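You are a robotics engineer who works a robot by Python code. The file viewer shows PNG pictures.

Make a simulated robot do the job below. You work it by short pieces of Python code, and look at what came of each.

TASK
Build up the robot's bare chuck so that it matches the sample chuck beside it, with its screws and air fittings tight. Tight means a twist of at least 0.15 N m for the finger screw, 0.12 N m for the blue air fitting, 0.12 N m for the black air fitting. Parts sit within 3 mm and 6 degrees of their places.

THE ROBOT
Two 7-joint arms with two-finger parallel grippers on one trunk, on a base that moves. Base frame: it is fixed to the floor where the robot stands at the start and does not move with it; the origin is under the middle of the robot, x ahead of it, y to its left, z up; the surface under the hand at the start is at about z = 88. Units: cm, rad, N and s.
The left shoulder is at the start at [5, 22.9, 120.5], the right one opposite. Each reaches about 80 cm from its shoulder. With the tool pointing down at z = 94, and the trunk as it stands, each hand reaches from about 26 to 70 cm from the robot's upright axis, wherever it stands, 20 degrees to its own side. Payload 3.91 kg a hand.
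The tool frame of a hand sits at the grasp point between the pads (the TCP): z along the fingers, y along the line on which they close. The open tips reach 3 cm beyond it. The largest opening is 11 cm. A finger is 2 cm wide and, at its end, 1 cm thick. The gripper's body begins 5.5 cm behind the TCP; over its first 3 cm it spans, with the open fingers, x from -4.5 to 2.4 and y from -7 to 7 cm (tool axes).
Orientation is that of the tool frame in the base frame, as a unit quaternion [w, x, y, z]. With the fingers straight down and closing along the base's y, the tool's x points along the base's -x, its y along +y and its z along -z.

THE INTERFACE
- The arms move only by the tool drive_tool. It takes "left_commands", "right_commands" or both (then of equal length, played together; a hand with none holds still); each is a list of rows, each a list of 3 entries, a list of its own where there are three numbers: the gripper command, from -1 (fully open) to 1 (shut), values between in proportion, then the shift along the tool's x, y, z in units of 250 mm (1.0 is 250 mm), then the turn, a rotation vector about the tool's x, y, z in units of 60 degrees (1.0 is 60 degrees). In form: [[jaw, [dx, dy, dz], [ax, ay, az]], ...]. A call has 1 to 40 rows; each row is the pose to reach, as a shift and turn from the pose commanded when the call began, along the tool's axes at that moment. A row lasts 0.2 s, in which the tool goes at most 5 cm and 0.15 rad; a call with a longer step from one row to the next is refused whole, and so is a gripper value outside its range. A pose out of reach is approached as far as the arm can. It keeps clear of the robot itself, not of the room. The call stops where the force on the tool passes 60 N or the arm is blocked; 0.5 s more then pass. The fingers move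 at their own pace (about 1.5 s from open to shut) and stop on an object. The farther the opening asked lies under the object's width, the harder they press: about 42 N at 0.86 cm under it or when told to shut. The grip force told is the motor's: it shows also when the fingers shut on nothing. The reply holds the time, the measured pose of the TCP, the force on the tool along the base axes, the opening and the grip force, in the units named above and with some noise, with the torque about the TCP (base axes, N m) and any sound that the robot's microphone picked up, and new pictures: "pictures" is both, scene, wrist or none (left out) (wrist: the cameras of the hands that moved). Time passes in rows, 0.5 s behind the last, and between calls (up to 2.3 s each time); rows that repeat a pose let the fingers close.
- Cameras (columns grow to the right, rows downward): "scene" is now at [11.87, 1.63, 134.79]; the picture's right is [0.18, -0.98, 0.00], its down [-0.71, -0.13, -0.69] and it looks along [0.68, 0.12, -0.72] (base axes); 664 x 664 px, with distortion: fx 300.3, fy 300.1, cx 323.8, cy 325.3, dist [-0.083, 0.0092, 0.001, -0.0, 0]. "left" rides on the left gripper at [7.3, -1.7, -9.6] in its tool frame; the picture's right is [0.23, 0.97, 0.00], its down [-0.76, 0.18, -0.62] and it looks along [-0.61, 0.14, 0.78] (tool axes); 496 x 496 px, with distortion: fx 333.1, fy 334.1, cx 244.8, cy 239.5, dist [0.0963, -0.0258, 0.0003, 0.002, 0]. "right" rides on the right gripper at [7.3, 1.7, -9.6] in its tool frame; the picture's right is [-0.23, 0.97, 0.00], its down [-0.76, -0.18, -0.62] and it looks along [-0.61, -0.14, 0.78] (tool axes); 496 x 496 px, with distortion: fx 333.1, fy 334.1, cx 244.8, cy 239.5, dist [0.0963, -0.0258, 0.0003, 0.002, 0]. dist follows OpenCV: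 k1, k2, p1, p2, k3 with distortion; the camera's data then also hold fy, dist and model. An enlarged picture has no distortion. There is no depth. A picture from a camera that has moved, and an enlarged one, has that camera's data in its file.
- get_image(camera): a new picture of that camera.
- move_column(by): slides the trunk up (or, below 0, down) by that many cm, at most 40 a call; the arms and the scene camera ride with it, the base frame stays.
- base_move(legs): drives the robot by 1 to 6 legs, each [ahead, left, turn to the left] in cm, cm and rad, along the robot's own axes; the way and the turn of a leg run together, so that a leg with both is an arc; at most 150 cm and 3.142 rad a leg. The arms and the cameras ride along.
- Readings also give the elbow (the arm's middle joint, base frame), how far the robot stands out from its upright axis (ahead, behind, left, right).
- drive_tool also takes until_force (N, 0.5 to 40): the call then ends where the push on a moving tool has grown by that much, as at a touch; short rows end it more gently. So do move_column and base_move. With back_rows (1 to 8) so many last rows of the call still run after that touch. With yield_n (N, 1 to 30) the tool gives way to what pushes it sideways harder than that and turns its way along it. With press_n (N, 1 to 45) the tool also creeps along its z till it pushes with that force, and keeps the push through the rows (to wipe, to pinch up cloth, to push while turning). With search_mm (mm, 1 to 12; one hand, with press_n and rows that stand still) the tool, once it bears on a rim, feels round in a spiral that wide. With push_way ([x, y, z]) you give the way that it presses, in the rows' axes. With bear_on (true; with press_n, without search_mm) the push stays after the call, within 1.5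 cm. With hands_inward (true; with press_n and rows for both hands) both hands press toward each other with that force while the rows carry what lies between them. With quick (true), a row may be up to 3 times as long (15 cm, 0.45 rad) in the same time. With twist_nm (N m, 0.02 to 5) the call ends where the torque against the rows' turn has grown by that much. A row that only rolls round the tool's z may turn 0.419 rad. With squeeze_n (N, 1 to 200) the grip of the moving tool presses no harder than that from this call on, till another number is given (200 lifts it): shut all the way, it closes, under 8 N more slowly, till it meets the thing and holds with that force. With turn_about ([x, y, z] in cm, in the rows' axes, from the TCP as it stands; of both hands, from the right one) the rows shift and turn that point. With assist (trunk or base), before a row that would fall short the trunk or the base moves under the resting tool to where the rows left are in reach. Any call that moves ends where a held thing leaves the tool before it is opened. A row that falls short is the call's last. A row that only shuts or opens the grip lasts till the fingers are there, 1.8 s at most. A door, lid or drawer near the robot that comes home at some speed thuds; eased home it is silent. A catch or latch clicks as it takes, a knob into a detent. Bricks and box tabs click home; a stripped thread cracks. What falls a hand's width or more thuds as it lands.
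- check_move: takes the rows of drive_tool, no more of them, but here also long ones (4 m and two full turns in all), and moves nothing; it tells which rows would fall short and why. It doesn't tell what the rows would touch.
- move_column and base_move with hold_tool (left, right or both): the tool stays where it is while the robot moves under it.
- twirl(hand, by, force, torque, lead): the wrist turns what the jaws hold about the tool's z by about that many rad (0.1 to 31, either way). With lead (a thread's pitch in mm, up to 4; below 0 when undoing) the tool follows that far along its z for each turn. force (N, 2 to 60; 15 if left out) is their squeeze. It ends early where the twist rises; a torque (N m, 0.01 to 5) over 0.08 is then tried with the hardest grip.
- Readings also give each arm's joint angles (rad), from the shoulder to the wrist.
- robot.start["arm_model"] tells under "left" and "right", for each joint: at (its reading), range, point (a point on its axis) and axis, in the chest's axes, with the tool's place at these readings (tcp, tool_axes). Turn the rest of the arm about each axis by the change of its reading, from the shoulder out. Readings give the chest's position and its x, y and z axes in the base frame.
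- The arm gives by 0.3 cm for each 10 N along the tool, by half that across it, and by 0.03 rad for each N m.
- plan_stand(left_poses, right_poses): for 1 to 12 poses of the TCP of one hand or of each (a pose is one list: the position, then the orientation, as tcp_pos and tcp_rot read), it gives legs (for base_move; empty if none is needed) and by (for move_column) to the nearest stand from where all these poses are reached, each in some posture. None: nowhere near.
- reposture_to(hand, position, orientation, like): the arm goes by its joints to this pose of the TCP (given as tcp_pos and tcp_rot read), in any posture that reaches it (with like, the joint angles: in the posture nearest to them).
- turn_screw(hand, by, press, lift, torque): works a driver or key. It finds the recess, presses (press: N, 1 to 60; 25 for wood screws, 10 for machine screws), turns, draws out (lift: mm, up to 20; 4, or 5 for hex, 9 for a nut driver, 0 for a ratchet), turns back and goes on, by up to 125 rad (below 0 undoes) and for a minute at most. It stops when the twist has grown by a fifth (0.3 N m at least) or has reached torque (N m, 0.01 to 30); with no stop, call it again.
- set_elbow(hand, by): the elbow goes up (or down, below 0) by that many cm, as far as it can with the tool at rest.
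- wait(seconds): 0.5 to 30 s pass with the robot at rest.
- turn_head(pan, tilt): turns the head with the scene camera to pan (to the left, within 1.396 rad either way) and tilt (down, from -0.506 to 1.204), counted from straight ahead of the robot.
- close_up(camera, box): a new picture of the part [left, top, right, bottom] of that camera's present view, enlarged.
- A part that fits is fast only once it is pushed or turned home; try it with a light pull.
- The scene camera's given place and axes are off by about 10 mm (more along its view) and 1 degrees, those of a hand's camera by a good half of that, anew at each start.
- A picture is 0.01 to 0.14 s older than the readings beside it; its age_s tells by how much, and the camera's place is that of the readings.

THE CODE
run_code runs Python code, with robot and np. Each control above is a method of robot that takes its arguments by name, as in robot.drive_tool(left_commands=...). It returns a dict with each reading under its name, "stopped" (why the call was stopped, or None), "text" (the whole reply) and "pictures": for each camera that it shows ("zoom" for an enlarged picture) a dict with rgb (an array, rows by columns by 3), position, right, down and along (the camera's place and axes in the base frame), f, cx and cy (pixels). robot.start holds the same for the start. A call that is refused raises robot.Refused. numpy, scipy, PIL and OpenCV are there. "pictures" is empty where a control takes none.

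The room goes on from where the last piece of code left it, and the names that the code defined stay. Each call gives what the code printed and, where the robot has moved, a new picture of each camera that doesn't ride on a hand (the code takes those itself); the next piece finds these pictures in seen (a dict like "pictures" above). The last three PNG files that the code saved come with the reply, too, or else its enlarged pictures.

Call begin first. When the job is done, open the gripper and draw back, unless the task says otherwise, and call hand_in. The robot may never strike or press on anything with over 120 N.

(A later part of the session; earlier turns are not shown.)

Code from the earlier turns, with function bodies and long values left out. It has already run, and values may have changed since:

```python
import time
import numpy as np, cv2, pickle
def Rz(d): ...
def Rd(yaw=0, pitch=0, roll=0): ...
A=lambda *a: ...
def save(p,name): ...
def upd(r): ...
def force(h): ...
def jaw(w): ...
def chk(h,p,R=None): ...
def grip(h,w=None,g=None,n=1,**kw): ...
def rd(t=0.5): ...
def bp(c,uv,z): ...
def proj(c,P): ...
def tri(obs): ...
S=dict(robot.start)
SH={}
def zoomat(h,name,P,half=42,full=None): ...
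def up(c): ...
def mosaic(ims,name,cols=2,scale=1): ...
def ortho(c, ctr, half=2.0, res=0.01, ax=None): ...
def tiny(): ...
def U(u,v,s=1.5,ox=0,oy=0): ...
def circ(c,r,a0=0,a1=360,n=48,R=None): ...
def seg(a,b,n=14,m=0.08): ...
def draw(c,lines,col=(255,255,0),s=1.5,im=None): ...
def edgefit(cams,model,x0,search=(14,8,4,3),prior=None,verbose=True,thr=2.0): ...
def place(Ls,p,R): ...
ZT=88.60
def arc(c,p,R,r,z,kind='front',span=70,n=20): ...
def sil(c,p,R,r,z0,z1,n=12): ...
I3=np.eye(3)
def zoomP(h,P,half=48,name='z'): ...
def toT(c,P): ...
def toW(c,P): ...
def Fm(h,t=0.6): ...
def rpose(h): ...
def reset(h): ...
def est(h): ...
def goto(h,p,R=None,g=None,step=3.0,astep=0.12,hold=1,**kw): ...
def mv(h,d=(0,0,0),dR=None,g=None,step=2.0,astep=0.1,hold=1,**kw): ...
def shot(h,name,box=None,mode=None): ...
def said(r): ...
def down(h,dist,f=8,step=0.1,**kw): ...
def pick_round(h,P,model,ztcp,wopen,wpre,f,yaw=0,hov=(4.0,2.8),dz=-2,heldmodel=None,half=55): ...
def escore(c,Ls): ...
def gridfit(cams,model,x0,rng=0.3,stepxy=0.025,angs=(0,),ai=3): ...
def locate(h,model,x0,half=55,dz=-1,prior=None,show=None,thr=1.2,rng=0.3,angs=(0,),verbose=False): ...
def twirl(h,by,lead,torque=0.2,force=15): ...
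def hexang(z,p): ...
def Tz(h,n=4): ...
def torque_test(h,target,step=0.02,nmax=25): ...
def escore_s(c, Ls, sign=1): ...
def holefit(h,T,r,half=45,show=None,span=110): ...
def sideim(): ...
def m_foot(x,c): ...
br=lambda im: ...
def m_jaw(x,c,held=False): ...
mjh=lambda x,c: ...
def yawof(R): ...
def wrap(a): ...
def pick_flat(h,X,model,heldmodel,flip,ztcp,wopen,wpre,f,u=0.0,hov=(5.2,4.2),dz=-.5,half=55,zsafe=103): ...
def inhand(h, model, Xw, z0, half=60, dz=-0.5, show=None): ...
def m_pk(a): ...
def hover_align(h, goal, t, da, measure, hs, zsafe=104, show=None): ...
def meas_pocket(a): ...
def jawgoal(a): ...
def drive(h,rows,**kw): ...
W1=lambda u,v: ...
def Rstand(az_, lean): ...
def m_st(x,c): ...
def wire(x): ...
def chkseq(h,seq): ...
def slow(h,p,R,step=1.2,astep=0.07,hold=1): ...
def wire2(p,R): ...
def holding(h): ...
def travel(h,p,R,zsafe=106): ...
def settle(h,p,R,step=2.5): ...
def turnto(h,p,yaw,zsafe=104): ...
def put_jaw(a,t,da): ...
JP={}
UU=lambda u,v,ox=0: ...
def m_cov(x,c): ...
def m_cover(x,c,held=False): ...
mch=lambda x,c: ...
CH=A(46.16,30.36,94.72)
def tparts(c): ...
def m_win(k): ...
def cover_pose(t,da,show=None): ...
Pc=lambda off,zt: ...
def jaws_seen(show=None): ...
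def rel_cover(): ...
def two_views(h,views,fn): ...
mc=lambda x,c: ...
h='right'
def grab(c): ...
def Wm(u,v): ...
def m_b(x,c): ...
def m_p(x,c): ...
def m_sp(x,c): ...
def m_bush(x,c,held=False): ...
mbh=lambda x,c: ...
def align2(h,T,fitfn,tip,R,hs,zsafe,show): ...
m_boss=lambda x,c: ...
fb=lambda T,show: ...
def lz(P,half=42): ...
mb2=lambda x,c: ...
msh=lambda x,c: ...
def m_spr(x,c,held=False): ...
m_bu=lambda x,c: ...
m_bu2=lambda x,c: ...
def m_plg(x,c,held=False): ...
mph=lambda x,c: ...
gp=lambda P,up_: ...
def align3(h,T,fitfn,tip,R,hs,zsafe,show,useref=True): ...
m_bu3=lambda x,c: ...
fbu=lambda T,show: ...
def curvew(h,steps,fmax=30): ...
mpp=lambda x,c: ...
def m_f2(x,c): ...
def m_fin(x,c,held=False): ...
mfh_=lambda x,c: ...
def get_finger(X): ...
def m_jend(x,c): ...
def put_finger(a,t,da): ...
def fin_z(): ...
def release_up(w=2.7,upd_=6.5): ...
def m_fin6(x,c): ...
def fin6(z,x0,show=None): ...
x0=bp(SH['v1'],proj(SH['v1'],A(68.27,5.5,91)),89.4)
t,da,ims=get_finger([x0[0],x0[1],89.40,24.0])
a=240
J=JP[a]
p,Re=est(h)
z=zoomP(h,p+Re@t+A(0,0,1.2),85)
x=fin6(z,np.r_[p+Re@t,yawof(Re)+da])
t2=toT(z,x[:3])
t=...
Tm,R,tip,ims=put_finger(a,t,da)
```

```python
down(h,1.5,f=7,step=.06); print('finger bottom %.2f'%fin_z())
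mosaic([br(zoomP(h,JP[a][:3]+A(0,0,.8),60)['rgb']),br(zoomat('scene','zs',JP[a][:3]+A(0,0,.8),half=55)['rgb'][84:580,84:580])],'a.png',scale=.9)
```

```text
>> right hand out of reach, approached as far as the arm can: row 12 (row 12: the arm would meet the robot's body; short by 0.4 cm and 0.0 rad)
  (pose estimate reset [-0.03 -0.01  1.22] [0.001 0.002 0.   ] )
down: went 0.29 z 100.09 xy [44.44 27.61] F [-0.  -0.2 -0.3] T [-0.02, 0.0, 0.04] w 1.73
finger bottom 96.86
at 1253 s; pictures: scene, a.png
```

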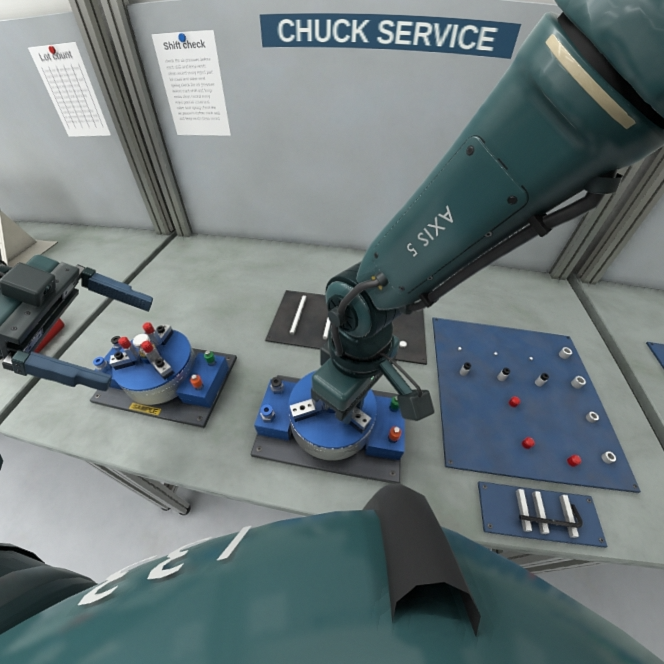

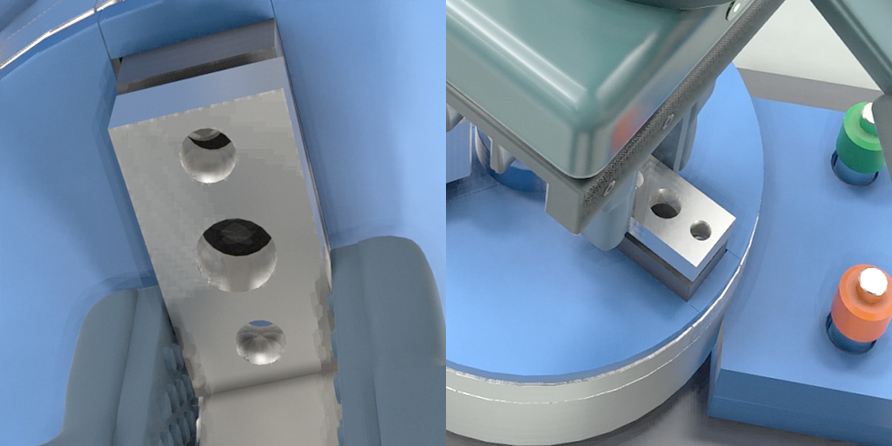

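```python
mv(h,(0,0,4.5),step=.8); print(S['right_elbow'],S['right_joint angles'])
r=upd(robot.set_elbow(hand='right',by=-15)); said(r); print(S['right_elbow'],S['right_joint angles']); rd(); reset(h)
p,Re=est(h); z=zoomP(h,p+Re@t+A(0,0,1.2),85); x=fin6(z,np.r_[p+Re@t,yawof(Re)+da]); t2=toT(z,x[:3]); print('in tool',t2.round(3),'was',t.round(3))
Tm,R,tip,ims=put_finger(a,t,da)
print(chk(h,est(h)[0]-A(0,0,1.6),None)); print(S['right_elbow'])
mosaic([br(ims[-1]),br(zoomP(h,JP[a][:3]+A(0,0,.8),60)['rgb'])],'a.png',cols=2,scale=.8)
```

```text
[32.49, 12.73, 146.8] [2.611, -0.284, -2.463, 1.946, -0.225, 0.62, 3.011]
  >> right hand out of reach, approached as far as the arm can: row 1
[32.24, 13.14, 146.97] [2.609, -0.284, -2.463, 1.946, -0.225, 0.621, 3.011]
fit [ 43.745  26.319 102.127  59.557   0.808   0.697] n 138 med 0.49 inl 0.86
in tool [1.509 0.002 2.286] was [ 1.447 -0.027  2.425]
marks 2 seen [0.065 0.021 0.   ] in arm frame [0.027 0.04  0.002] score 0.69
marks 2 seen [ 0.027  0.099 -0.   ] in arm frame [-0.037  0.063  0.015] score 0.71
marks 2 seen [0.026 0.024 0.   ] in arm frame [-0.05   0.073 -0.073] score 0.71
right hand would fall short: row 1 (row 1: the arm would meet the robot's body; short by 1.2 cm and 0.0 rad; another posture of the arm reaches the last pose; with assist the robot looks for a place from which the rows are in reach)
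[33.81, 15.05, 144.35]
at 1261 s; pictures: scene, a.png
```

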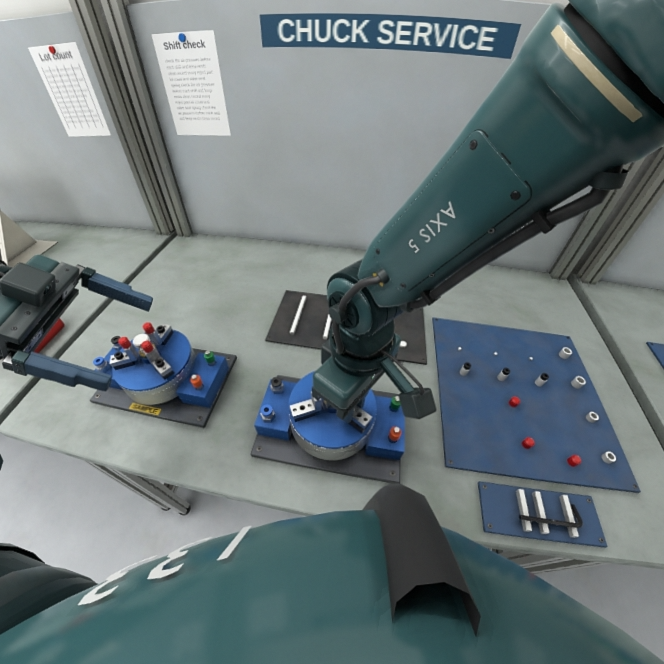

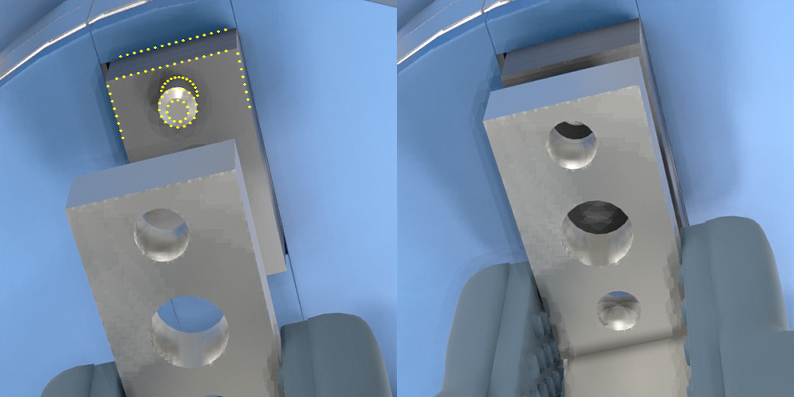

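```python
mv(h,(0,0,6),step=.8); p,Re=est(h)
for yw in (-200,-100):
    slow(h,p,Rd(yw),astep=.1); print(S['right_elbow'],S['right_joint angles'])
r=upd(robot.set_elbow(hand='right',by=-20)); said(r); print(S['right_elbow'],S['right_joint angles']); rd(); reset(h)
for yw in (-20,59.8):
    print(chk(h,p,Rd(yw))); slow(h,p,Rd(yw),astep=.1); print(S['right_elbow'],S['right_joint angles'])
tiny()
```

```text
[38.42, 4.56, 143.87] [2.377, 0.002, -2.215, 1.939, -0.812, 0.866, 1.717]
[42.91, -0.08, 137.42] [2.114, 0.154, -1.976, 1.941, -1.138, 1.124, 0.18]
[46.3, -1.55, 117.49] [1.401, 0.208, -1.316, 1.941, -1.651, 1.834, 0.307]
every row is in reach
[46.65, -2.16, 120.79] [1.503, 0.227, -1.421, 1.943, -1.587, 1.716, -1.079]
every row is in reach
[46.68, -2.24, 120.91] [1.51, 0.229, -1.428, 1.944, -1.581, 1.712, -2.47]
at 1279 s; pictures: scene, t.png
```

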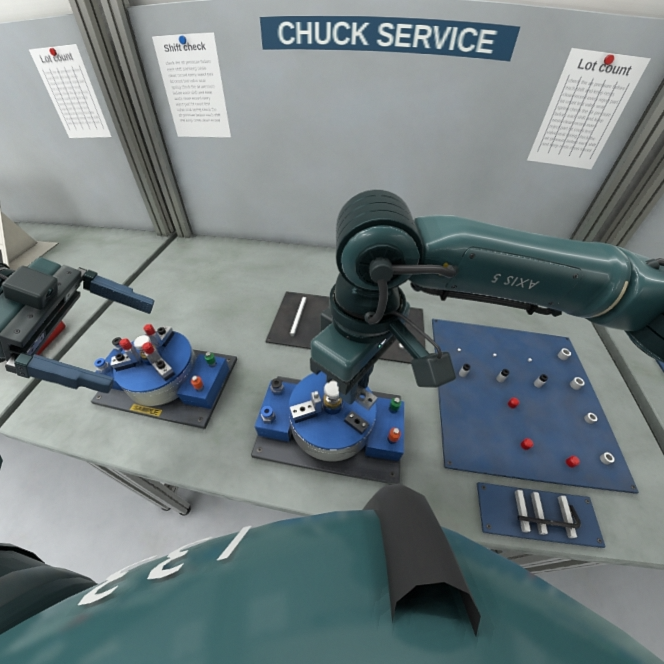

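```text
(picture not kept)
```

```python
def turnto(h,p,yaw,zsafe=104):
    p0,R0=est(h); q7=S[h+'_joint angles'][6]; y0=yawof(R0)
    if h=='right':
        y0+=360*round((np.degrees(-2.0-q7)-y0)/360); y1=(yaw+280)%360-280
    else:
        y0+=360*round((np.degrees(q7-1.2)-y0)/360); y1=(yaw+260)%360-260
    best=y1-y0
    if p0[2]<zsafe-.3: goto(h,A(p0[0],p0[1],zsafe),None,step=1.0 if holding(h) else 2.5,hold=0); p0=est(h)[0]
    q=A(p[0],p[1],max(zsafe,p[2])); k=int(np.ceil(abs(best)/100+1e-6))
    for i in range(1,k+1): travel(h,p0+(q-p0)*i/k,Rd(y0+best*i/k),zsafe=zsafe)
p,Re=est(h); z=zoomP(h,p+Re@t+A(0,0,1.2),85); x=fin6(z,np.r_[p+Re@t,yawof(Re)+da]); t=toT(z,x[:3]); print('in tool',t.round(3))
Tm,R,tip,ims=put_finger(a,t,da); i1=br(zoomP(h,JP[a][:3]+A(0,0,.8),60)['rgb'])
down(h,1.5,f=7,step=.06); print('finger bottom %.2f'%fin_z())
mosaic([i1,br(zoomP(h,JP[a][:3]+A(0,0,.8),60)['rgb']),br(zoomat('scene','zs',JP[a][:3]+A(0,0,.8),half=55)['rgb'][84:580,84:580])],'a.png',cols=3,scale=.8)
```

```text
fit [ 43.764  26.348 103.931  59.958  -0.65   -0.395] n 147 med 0.51 inl 0.77
in tool [ 1.457 -0.019  2.405]
marks 2 seen [ 0.067  0.094 -0.   ] in arm frame [0.086 0.124 0.102] score 0.69
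marks 2 seen [ 0.077  0.087 -0.   ] in arm frame [0.093 0.059 0.127] score 0.70
marks 2 seen [0.061 0.02  0.   ] in arm frame [ 0.09   0.095 -0.022] score 0.69
  >> stopped in row 22 (right hand): the force on the tool changed by as much as was asked; the commanded pose now lies on the row's line, as far along as the tool got
down: went 0.82 z 99.55 xy [44.55 27.54] F [0.1 0.5 0.3] T [0.01, -0.01, 0.0] w 1.73
finger bottom 96.35
at 1291 s; pictures: scene, a.png
```

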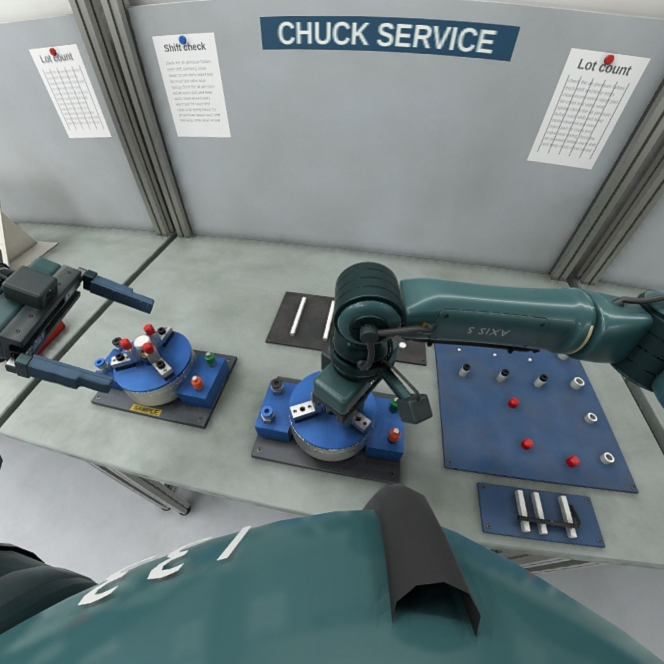

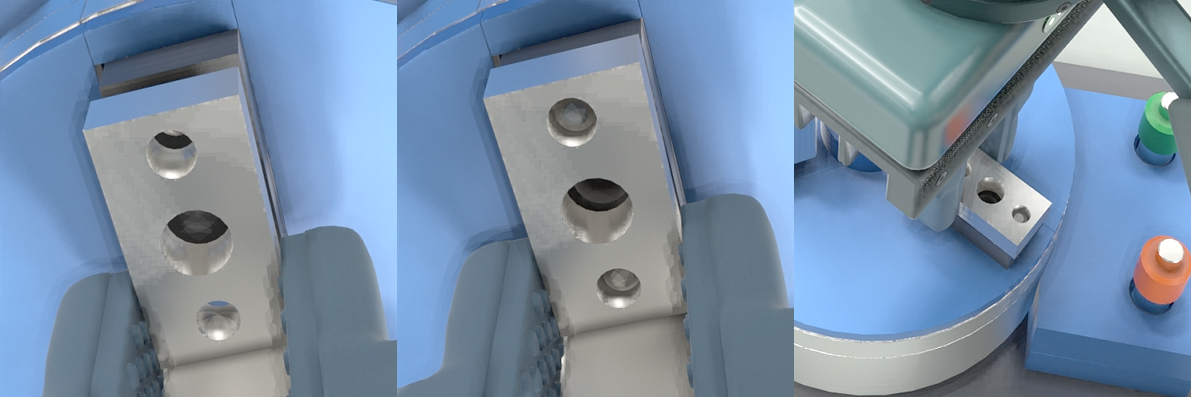

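```python
down(h,.8,f=14,step=.06); release_up(); mv(h,(0,0,2)); grip(h,11)
def grab(c): return {a:zoomat(h,'z',JP[a][:3]+A(0,0,.8),half=48,full=c) for a in JP}
V=two_views(h,[(CH+A(0,0,2),50,-12,15),(CH+A(0,0,2),-40,-10,15)],grab)
m_fb=lambda x,c:m_fin(x,c)[:6]
FP_={}; ims=[]
for a in JP:
    zs=[v[a] for v in V]; x0=JP[a]+A(0,0,.8,0); x,s=gridfit(zs,m_fb,x0,rng=.15); FP_[a]=edgefit(zs,m_fb,x,search=(4,3,2),thr=1); ims.append(draw(zs[0],m_fb(FP_[a],zs[0]),s=1))
mosaic(ims,'b.png',cols=3,scale=.6)
travel(h,A(50,5,108),Rd(0))
SP=[A(61.1,6.0,91),A(61.1,-1.0,91),A(61.1,-8.0,91)]
def grab(c): return [zoomat(h,'z',P-A(0,0,.6),half=42,full=c) for P in SP]
V=two_views(h,[(SP[1],0,0,15),(SP[1],-25,35,17)],grab)
mosaic([br(up(z))[100:400,100:400] for v in V for z in v],'a.png',cols=3,scale=1.4)
```

```text
>> stopped in row 11 (right hand): the force on the tool changed by as much as was asked; the commanded pose now lies on the row's line, as far along as the tool got
down: went 0.00 z 99.55 xy [44.55 27.55] F [0.2 0.6 0.2] T [0.0, -0.02, 0.0] w 1.73
refine right ['b1', 'c1', 'c2', 'b3', 'b4'] shift [-0.021 -0.155 -0.144] res 0.025
refine right ['b2', 'c2', 'k4', 'b3', 'b4'] shift [ 0.003  0.001 -0.088] res 0.015
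fit [ 50.817  30.336  97.269 179.792] n 214 med 0.41 inl 0.94
fit [ 43.824  34.466  97.259 300.118] n 192 med 0.5 inl 0.91
fit [ 43.795  26.282  97.225 419.494] n 208 med 0.46 inl 0.74
refine right ['c2'] shift [ 0.028 -0.034  0.026] res 0.001
refine right ['t3'] shift [ 0.032 -0.077  0.015] res 0.002
at 1312 s; pictures: scene, b.png, a.png
```

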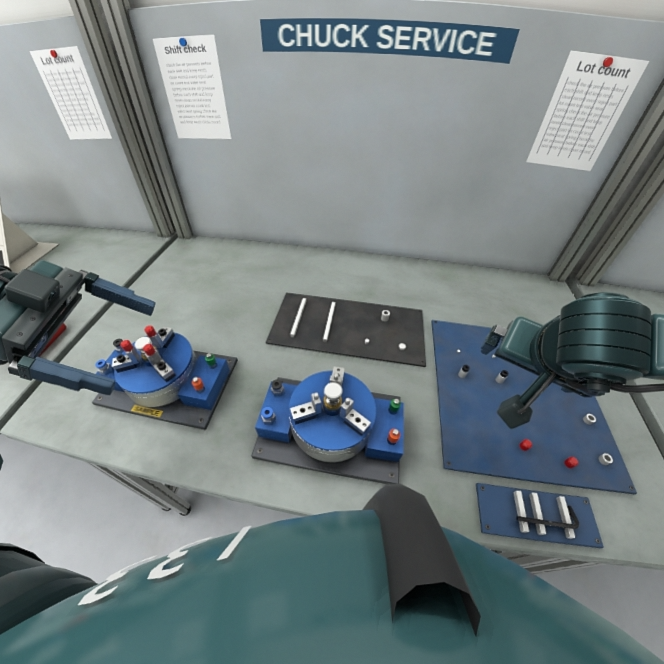

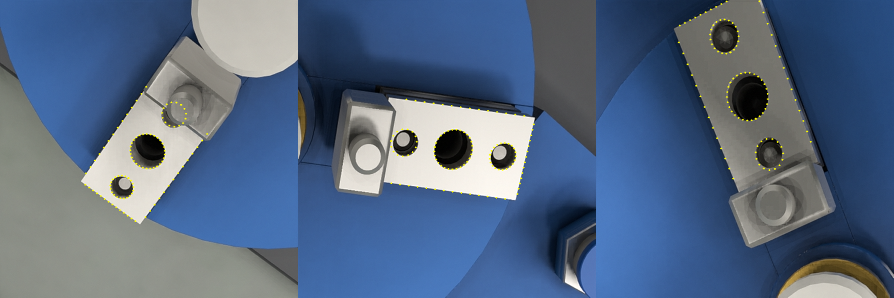

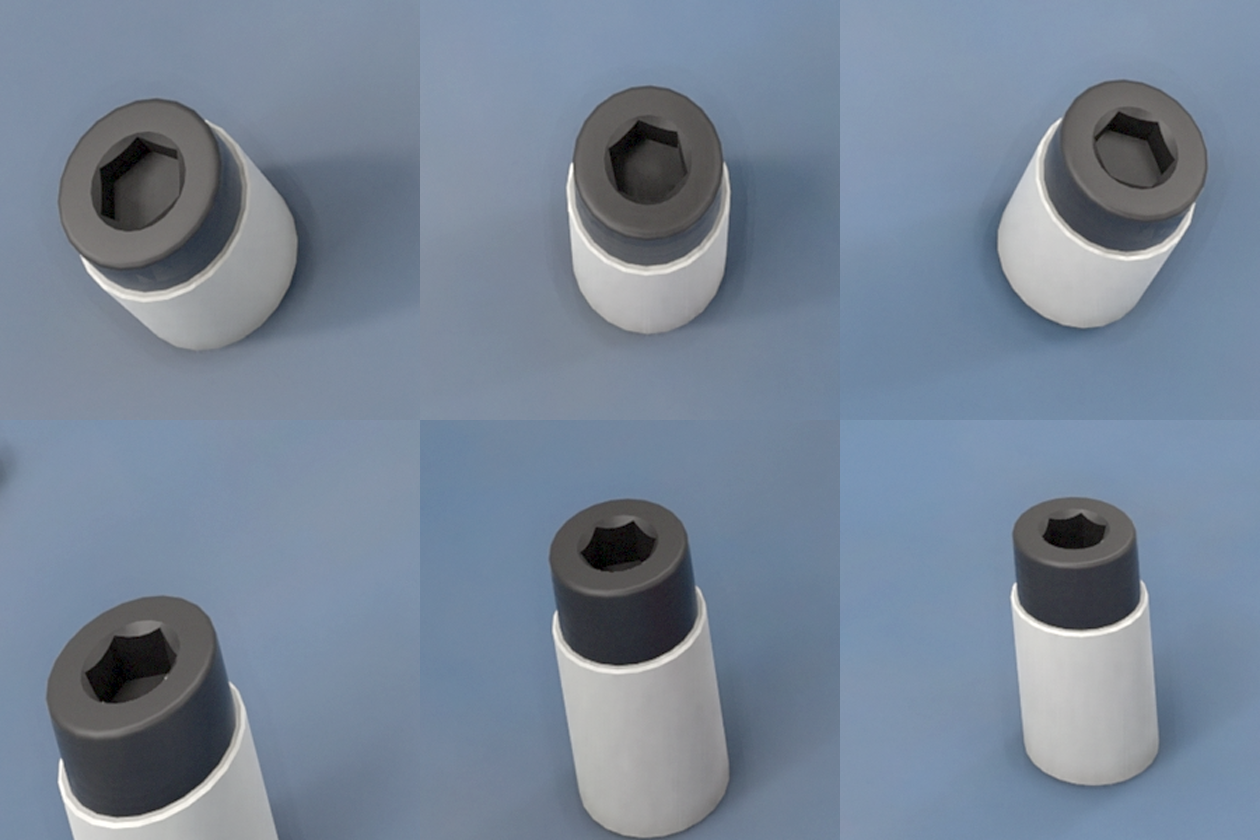

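```python
i1=lz(JP[0][:3]+A(0,0,.8)); i2=lz(JP[120][:3]+A(0,0,.8))
def m_sc(x,c):
    p=x[:3]; rh,zh,rc,rr=x[3:7]
    return [arc(c,p,I3,rh-.02,-.03,'back',80),arc(c,p,I3,rr,0,'full'),arc(c,p,I3,rh,zh,'front',70),arc(c,A(p[0],p[1],ZT),I3,rc,0,'front',70)]+sil(c,p,I3,rh,zh,-.05,6)+sil(c,p,I3,rc,ZT-p[2],zh)
px=[((139,180),(130,660)),((648,160),(618,542)),((1134,148),(1073,527))]; ims=[]
for k in range(3):
    f=lambda u,v:495-(U(u%420,v%420,1.4)+100)
    P=tri([(V[0][k],f(*px[k][0])),(V[1][k],f(*px[k][1]))])[0]
    x=edgefit([V[0][k],V[1][k]],m_sc,[*P,.65,-.8,.72,.37],search=(6,4,2),thr=.8); SP[k]=x[:3]
mosaic([i1,i2],'a.png',scale=1.2)
```

```text
fit [61.232  6.376 91.23   0.661 -0.777  0.729  0.359] n 249 med 0.7 inl 0.7
fit [61.238 -1.168 91.171  0.676 -0.728  0.749  0.326] n 261 med 0.76 inl 0.73
fit [61.23  -8.7   91.191  0.666 -0.754  0.738  0.334] n 264 med 0.78 inl 0.71
at 1312 s; pictures: a.png
```

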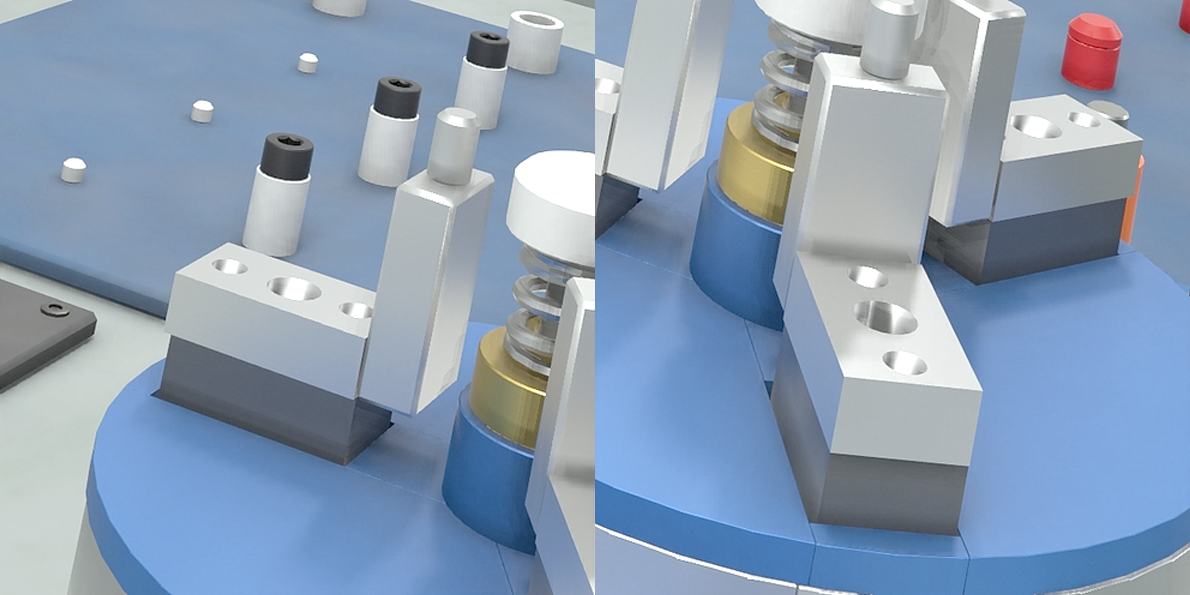

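```python
def m_scr(x,c,held=False):
    p=x[:3]
    L=[arc(c,p,I3,.645,-.03,'back',45 if held else 80),arc(c,p,I3,.36,0,'full'),arc(c,p,I3,.65,-.78,'front',45 if held else 70),arc(c,p,I3,.62,0,'front',45 if held else 70)]
    if not held: L+=[arc(c,A(p[0],p[1],ZT),I3,.735,0,'front',70)]
    return L
mscr=lambda x,c:m_scr(x,c,True)
def get_screw(k,yaw=-60):
    P=A(SP[k][0],SP[k][1],91.2); turnto(h,P+A(0,0,6),yaw,zsafe=104)
    t,ims=pick_round(h,P,m_scr,93.5,2.6,1.9,200,yaw=yaw,hov=(4.8,3.8),dz=-.8,heldmodel=mscr,half=45)
    mv(h,(0,0,2.6),step=.3,until_force=8); rd(1)
    x,z=locate(h,mscr,toW(shot(h,'f'),t),half=50,dz=-1.2,prior=[1,1,.003],show=ims); t=toT(z,x); print('in hand',t.round(3))
    return t,ims
goto(h,A(56,0,106),Rd(-30))
t,ims=get_screw(0)
mosaic([br(i) for i in ims[1:]],'a.png',cols=3,scale=.9)
```

```text
part at [61.148  6.412 91.207] spread [0.002 0.014 0.011]
in tool [ 0.057 -0.026  2.286]
right est [61.14  6.43 93.49] read [61.23, 6.18, 93.62] yaw -60.0 z [ 0.  0. -1.] F [-0.5 -0.6  0.6] T [0.02, 0.01, 0.0] w 1.13 gf 42.6 q7 -1.208
in hand [ 0.07  -0.001  2.286]
at 1327 s; pictures: scene, a.png
```

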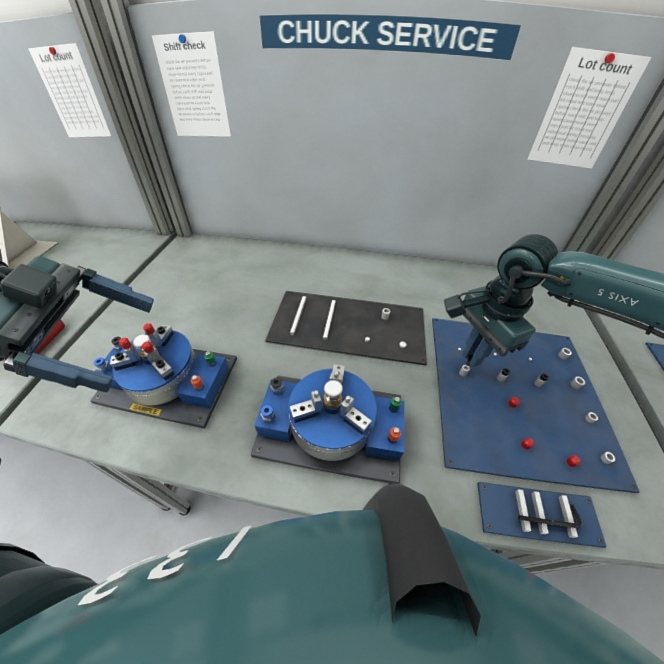

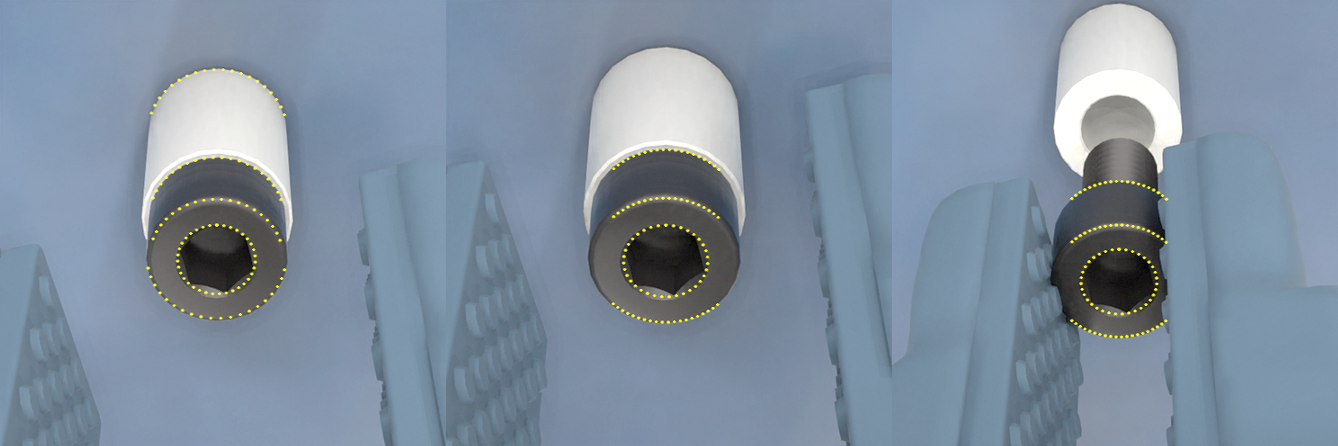

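```python
def m_fo(x,c):  # outer part of a mounted finger, seen past the held screw
    L=[circ((0,0,0),.425,70,290,24),circ((-1.13,0,0),.29,n=22),seg((-1.65,-.9,0),(-1.65,.9,0),16),seg((-1.65,-.9,0),(0,-.9,0)),seg((-1.65,.9,0),(0,.9,0))]
    return place(L,x[:3],Rz(x[3]))
def aim_screw(a,t,L=2.6):
    Fp=FP_[a].copy(); Fp[2]=97.22; R=Rd(a+180); tip=t+A(0,0,L); ims=[]
    turnto(h,Fp[:3]+A(0,0,4)-R@tip,a+180,zsafe=106)
    x,z=locate(h,mscr,toW(shot(h,'f'),t),half=50,dz=-1.2,prior=[1,1,.003]); t2=toT(z,x); print('in hand',t2.round(3),'%.2f'%z['score'])
    if np.linalg.norm(t2-t)>.08: save(draw(z,mscr(x,z),s=1),'a.png'); raise Exception('moved in hand')
    ff=lambda T,show:locate(h,lambda x,c:m_fo(np.r_[x[:3],Fp[3]],c),T,half=52,dz=.4,prior=[1,1,.001],show=show,thr=.8,rng=.25)
    Tm=align3(h,Fp[:3],ff,tip,R,(2.2,1.6,1.1),104,ims)
    r=goto(h,Tm+A(0,0,.35)-R@tip,R,step=.3,hold=2,until_force=3); assert not r['stopped']
    return Tm,R,tip,ims
a=0; Tm,R,tip,ims=aim_screw(a,t)
mosaic([ims[-1],br(zoomP(h,FP_[a][:3]+A(0,0,.6),45)['rgb']),lz(FP_[a][:3]+A(0,0,.8))],'a.png',cols=3,scale=.9)
```

```text
in hand [0.055 0.016 2.285] 0.66
marks 3 seen [ 0.066 -0.036 -0.   ] in arm frame [ 0.075 -0.007 -0.015] score 0.86
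marks 3 seen [ 0.096 -0.013 -0.   ] in arm frame [ 0.065 -0.043 -0.065] score 0.86
marks 3 seen [ 0.113 -0.035 -0.   ] in arm frame [0.119 0.037 0.021] score 0.84
at 1340 s; pictures: scene, a.png
```

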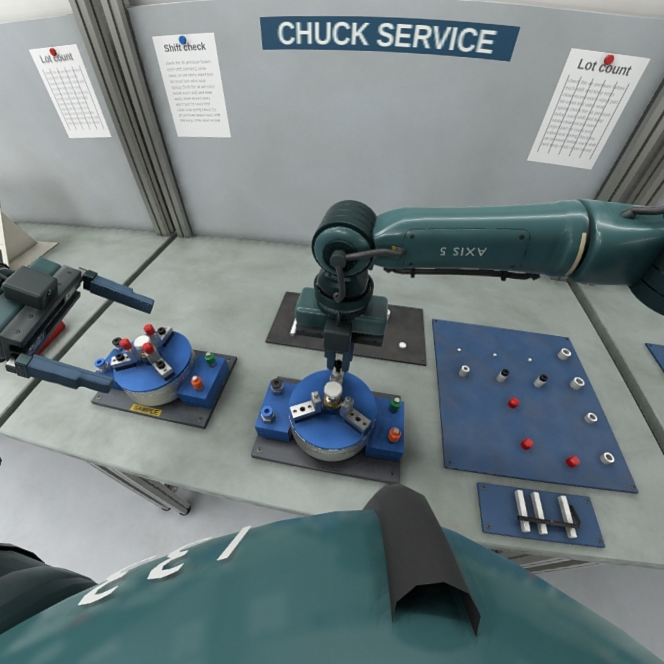

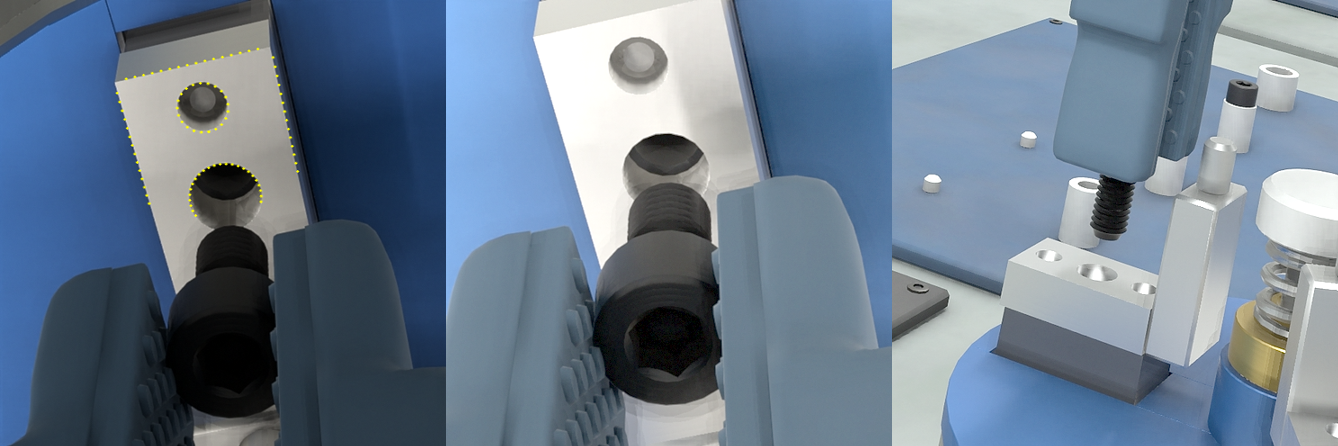

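```python
def head_z(): p,Re=rpose(h); return (p+Re@t)[2]
down(h,2.4,f=5,step=.07); print('head top %.2f'%head_z())
mosaic([br(zoomP(h,FP_[a][:3]+A(0,0,.6),45)['rgb']),lz(FP_[a][:3]+A(0,0,.8))],'a.png',scale=.9)
```

```text
>> stopped in row 30 (right hand): the force on the tool changed by as much as was asked; the commanded pose now lies on the row's line, as far along as the tool got
down: went 1.97 z 100.54 xy [50.81 30.4 ] F [-0.2  0.1  0.2] T [0.02, 0.01, 0.02] w 1.13
head top 98.26
at 1348 s; pictures: scene, a.png
```

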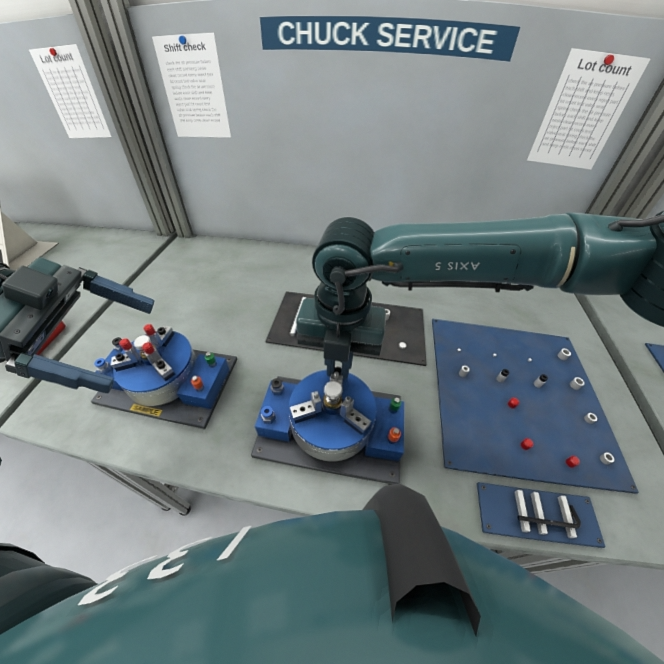

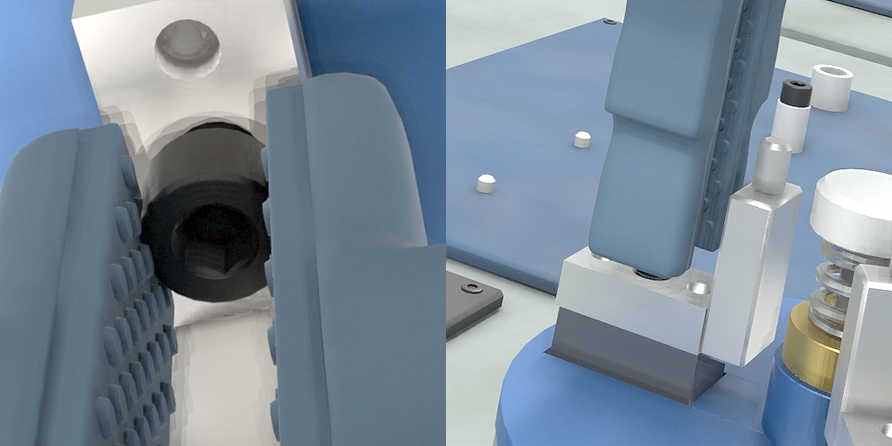

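```python
def row(g,dz,deg): return [g,[0,0,dz/25],[0,0,deg/60]]
def side_head(a,z0,show=None):
    P=FP_[a][:3]; z=zoomat('left','z',A(P[0],P[1],97.9),half=42)
    m=lambda x,c:[arc(c,A(*x[:3]),I3,.645,-.03,'back',60),arc(c,A(*x[:3]),I3,.36,0,'full'),arc(c,A(*x[:3]),I3,.65,-.8,'front',60)]+sil(c,A(*x[:3]),I3,.65,-.75,-.05,6)
    best=max([(escore(z,m(A(P[0]+dx,P[1],zz),z)),dx,zz) for dx in np.arange(-.4,.41,.03) for zz in np.arange(z0-.6,z0+.6,.02)])
    x=edgefit([z],m,A(P[0]+best[1],P[1],best[2]),search=(3,2),prior=[1,.001,1],verbose=False)
    if show is not None: show.append(br(draw(z,m(x,z),s=1))[::-1,::-1][100:400,100:400])
    return x
OPEN=jaw(2.0)
# first half stroke, still holding
drive(h,[row(1,.08,7),row(1,.15,14),row(1,.15,20),row(1,.15,20)],nofuse=True); print(force(h),S['right_wrist_torque'])
drive(h,[row(OPEN,0,0),row(OPEN,-.15,-10),row(OPEN,-.15,-20),row(OPEN,-.15,-20)],nofuse=True); reset(h)
mv(h,(0,0,3),step=1,hold=2); ims=[]; print(side_head(a,98.3,ims))
x,z=locate(h,mscr,A(FP_[a][0],FP_[a][1],98.4),half=45,dz=-.5,prior=[1,1,.003],show=ims); print(x,toT(z,x))
mosaic([ims[0],br(ims[1])[100:400,100:400]],'a.png',scale=1.4)
```

```text
[-0.9  1.3  3.8] [0.04, -0.01, 0.01]
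[50.93142957 30.33607824 98.31896074]
[50.7631086  30.40725156 98.40014869] [ 0.03187271 -0.09549143  5.30976939]
at 1351 s; pictures: scene, a.png
```

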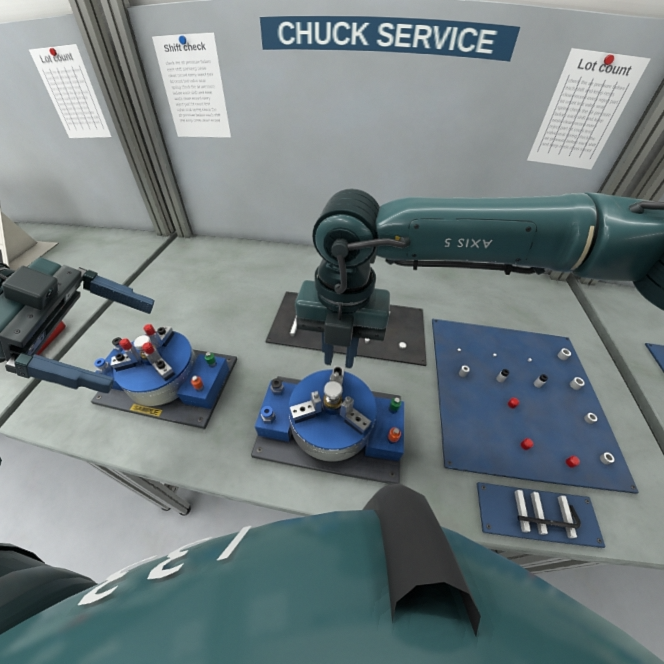

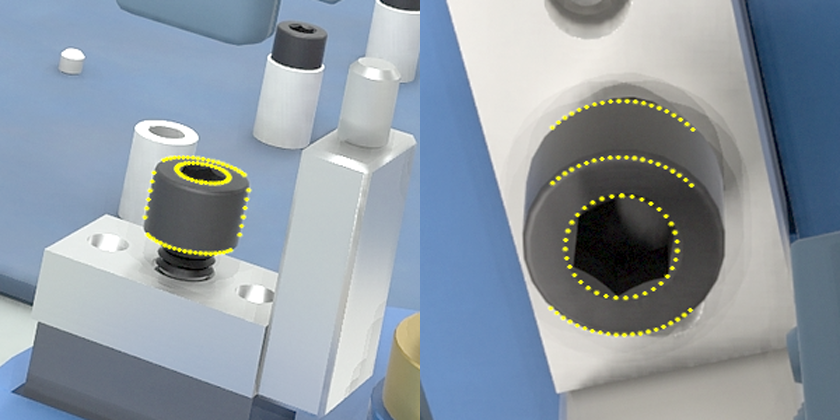

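```python
SX={a:A(x[0],x[1]) }
def strokes(a,n,ztcp,f=20,amp=19,tlim=0.09,verbose=True,sink=0.0):
    R0=Rd(a+180); settle(h,A(SX[a][0],SX[a][1],ztcp+1.2),R0); r=goto(h,A(SX[a][0],SX[a][1],ztcp),R0,step=.3,hold=1,until_force=4); assert not r['stopped']
    drive(h,[row(OPEN,0,-amp/2),row(OPEN,0,-amp),row(OPEN,0,-amp)],nofuse=True); out=[]; done=False
    for i in range(n):
        r=drive(h,[row(1,0,0),row(1,0,0)]+[row(1,.1*min(1,k/2),2*amp*k/4) for k in (1,2,3,4,4,4)],nofuse=True,squeeze_n=f)
        T_=S[h+'_wrist_torque'][2]; F=np.array(r.get(h+'_mean force',force(h)))
        if T_>tlim-.03: T_=Tz(h,3)[2]
        out.append('%.2f(%.0f,%.0f,%.0f)'%(T_,*F))
        if r['stopped']: raise Exception('stopped')
        done=T_>tlim
        corr_=est(h)[1].T@A(*np.clip(F[:2]*0.004,-.03,.03),0) if np.hypot(*F[:2])>2.5 else np.zeros(3)
        last=(i==n-1) or done; back=amp if last else 2*amp
        rows=[row(OPEN,0,0)]+[[OPEN,[corr_[0]/25,corr_[1]/25,(-.1+sink)/25],[0,0,-back*k/2/60]] for k in (1,2,2)]
        drive(h,rows,nofuse=True)
        if done: break
    SX[a]=est(h)[0][:2]
    if verbose: print(' '.join(out))
    return done,i+1
t0=time.time(); strokes(a,9,100.62); print(time.time()-t0,SX[a])
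mv(h,(0,0,3),step=1,hold=2); ims=[]; print(side_head(a,98.3,ims)); mosaic(ims,'a.png',cols=1)
```

```text
0.00(-0,0,3) 0.02(0,0,-0) 0.02(2,0,3) 0.01(0,1,2) -0.01(-0,0,3) -0.01(0,-0,3) 0.00(1,-1,3) -0.02(0,1,2) 0.01(0,0,1)
39.14105749130249 [50.76199652 30.4070972 ]
[50.95176611 30.33607965 98.19429695]
at 1390 s; pictures: scene, a.png
```

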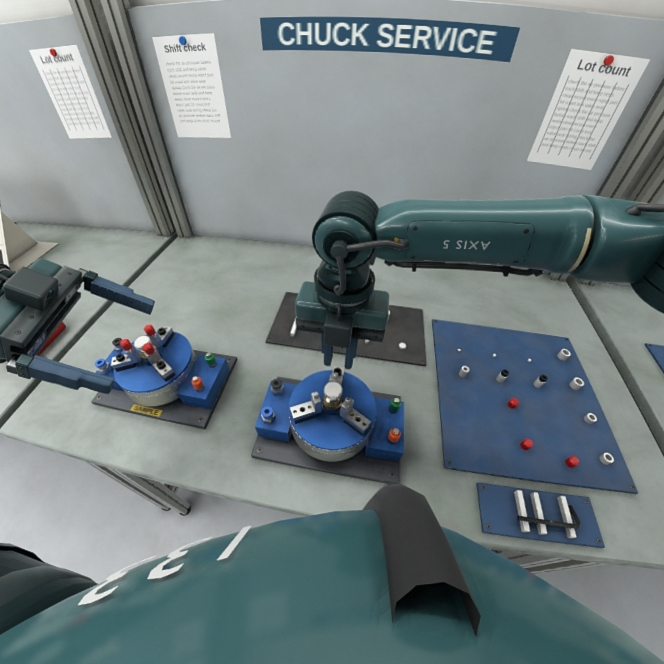

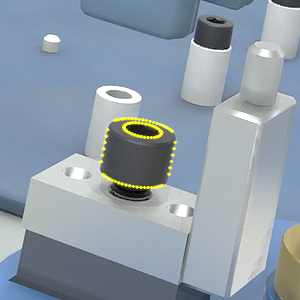

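```python
def strokes(a,n,ztcp,f=20,amp=19,tlim=0.09,verbose=True):
    R0=Rd(a+180); settle(h,A(SX[a][0],SX[a][1],ztcp+1.2),R0); r=goto(h,A(SX[a][0],SX[a][1],ztcp),R0,step=.3,hold=1,until_force=4); assert not r['stopped']
    drive(h,[row(OPEN,0,-amp/2),row(OPEN,0,-amp),row(OPEN,0,-amp)],nofuse=True); out=[]; done=False
    try:
        for i in range(n):
            drive(h,[row(1,0,0)]*2,nofuse=True,squeeze_n=f)
            if S[h+'_grip_width']>1.4: rd(.6)
            assert 1.0<S[h+'_grip_width']<1.4, 'width %.2f'%S[h+'_grip_width']
            r=drive(h,[row(1,.07*min(1,k/3),2*amp*k/6) for k in (1,2,3,4,5,6,6,6)],nofuse=True)
            T_=S[h+'_wrist_torque'][2]; F=np.array(r.get(h+'_mean force',force(h)))
            if T_>tlim-.03: T_=Tz(h,3)[2]
            out.append('%.2f(%.0f,%.0f,%.0f)'%(T_,*F))
            if r['stopped']: raise Exception('stopped')
            done=T_>tlim
            corr_=est(h)[1].T@A(*np.clip(F[:2]*0.004,-.03,.03),0) if np.hypot(*F[:2])>2.5 else np.zeros(3)
            last=(i==n-1) or done; back=amp if last else 2*amp
            rows=[row(OPEN,0,0)]+[[OPEN,[corr_[0]/25,corr_[1]/25,-.07/25],[0,0,-back*k/2/60]] for k in (1,2,2)]
            drive(h,rows,nofuse=True)
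            if done: break
    finally:
        if verbose: print(' '.join(out))
    SX[a]=est(h)[0][:2]
    return done,i+1
done,n=strokes(a,18,100.5); print(done,n)
mv(h,(0,0,3),step=1,hold=2); ims=[]; print(side_head(a,98.0,ims)); mosaic(ims,'a.png',cols=1)
```

```text
0.03(0,0,0) -0.01(-0,3,2) -0.02(-2,3,2) 0.01(-0,1,2) 0.01(-0,2,-0) -0.01(0,-0,4) 0.01(1,1,3) 0.04(-0,1,3) 0.00(0,0,0) 0.01(-0,3,-0) 0.00(0,0,2) -0.03(-0,1,3) 0.01(0,2,2) -0.01(0,1,2) 0.00(-2,3,0) 0.03(1,2,3) 0.02(0,0,1) -0.01(0,2,1)
False 18
[50.87740139 30.33608175 97.96820613]
at 1473 s; pictures: scene, a.png
```

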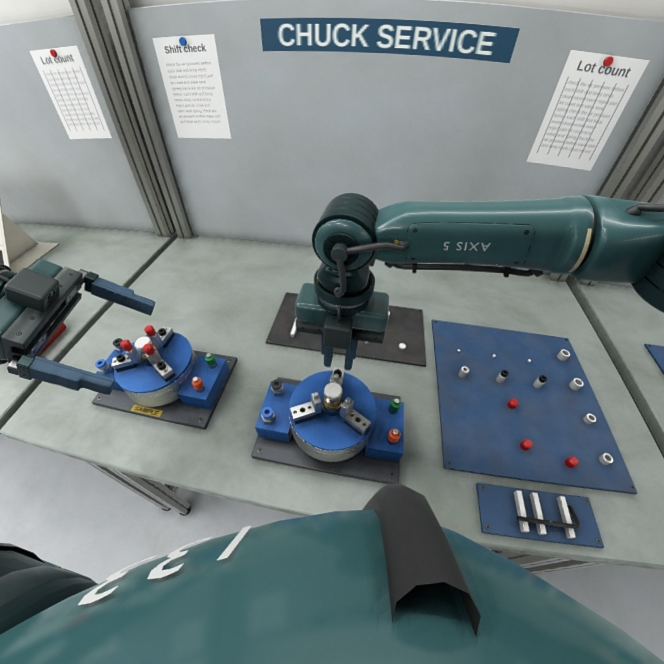

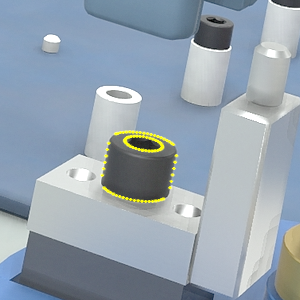

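```python
SX[a]=SX[a]+A(0,.03)
done,n=strokes(a,22,100.45,tlim=0.07); print(done,n)
mv(h,(0,0,3),step=1,hold=2); ims=[]; print(side_head(a,97.9,ims)); mosaic(ims,'a.png',cols=1,scale=1.5)
```

```text
0.00(0,0,0) 0.04(0,-2,3) 0.01(-0,-1,0) 0.02(0,-1,0) 0.00(-0,-0,-0) -0.02(0,-1,4) 0.01(2,-1,3) -0.01(1,-1,2) 0.04(0,-3,3) 0.03(1,-2,3) 0.06(0,-3,3) 0.07(0,-1,2)
True 12
[50.92250218 30.33606406 97.83022465]
at 1537 s; pictures: scene, a.png
```

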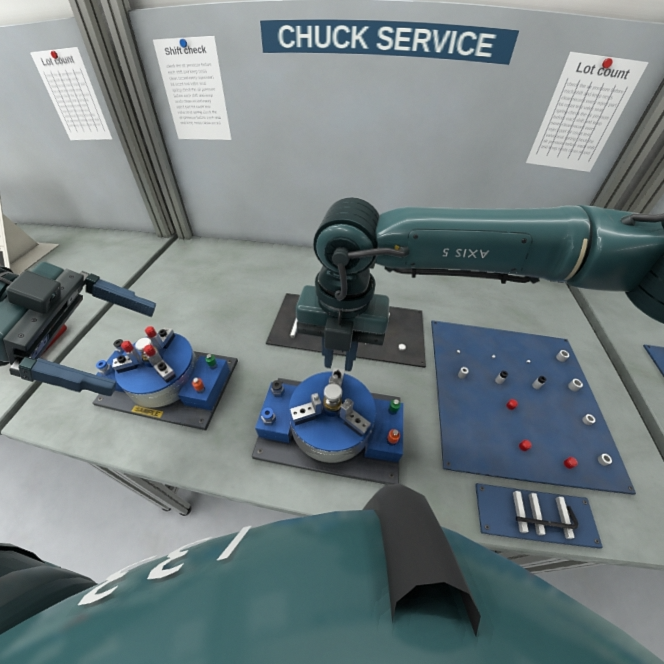

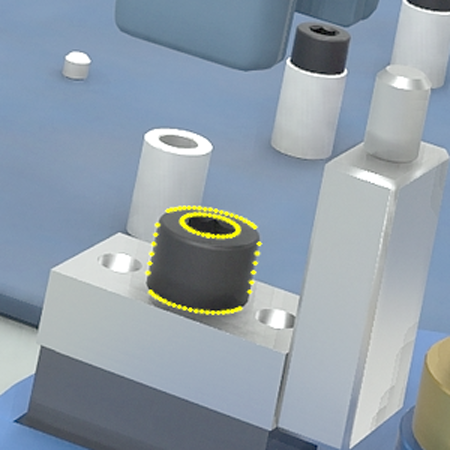

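```python
def sock(a,show=None):
    P=A(SX[a][0],SX[a][1],98.05); x,z=locate(h,mscr,P,half=42,dz=-.3,prior=[1,1,.003]); im=ortho(z,x[:3],.8,.005)
    im=np.clip((im/255.)**0.5*330,0,255).astype(np.uint8)
    if show is not None: show.append(im)
    return x
def tighten(a,ztcp,target=0.24,amp=19,step=4,maxstrokes=6,show=None):
    R0=Rd(a+180); settle(h,A(SX[a][0],SX[a][1],ztcp+1.2),R0); r=goto(h,A(SX[a][0],SX[a][1],ztcp),R0,step=.3,hold=1,until_force=4); assert not r['stopped']
    sock(a,show); done=False
    for s in range(maxstrokes):
        drive(h,[row(OPEN,0,-amp/2),row(OPEN,0,-amp),row(OPEN,0,-amp)],nofuse=True)
        drive(h,[row(1,0,0)]*3,nofuse=True,squeeze_n=200); rd(.5); w=S[h+'_grip_width']; assert 1.0<w<1.4,w
        out=[]; ang=-amp
        while ang+step<=amp+1:
            drive(h,[row(1,0,step)]*2,nofuse=True); ang+=step; T_=Tz(h,2)[2]
            if T_>target-.04: T_=(T_*2+Tz(h,5)[2]*5)/7
            out.append('%.3f'%T_)
            if T_>target: done=True; break
        print('w',w,' '.join(out),'F',Fm(h,.5).round(1))
        drive(h,[row(OPEN,0,0),row(OPEN,0,-ang/2),row(OPEN,0,-ang),row(OPEN,0,-ang)],nofuse=True); sock(a,show)
        if done: break
    return done
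ims=[]; done=tighten(a,100.42,maxstrokes=2,show=ims); mosaic(ims,'a.png',cols=3)
```

```text
w 1.15 0.070 0.080 0.065 0.060 0.040 -0.005 0.000 -0.050 -0.030 F [ 0.1 -0.4 -0.1]
w 1.16 0.070 0.090 0.065 0.070 0.080 0.085 0.090 0.090 0.095 F [ 0.5 -0.5  2.5]
at 1576 s; pictures: scene, a.png
```

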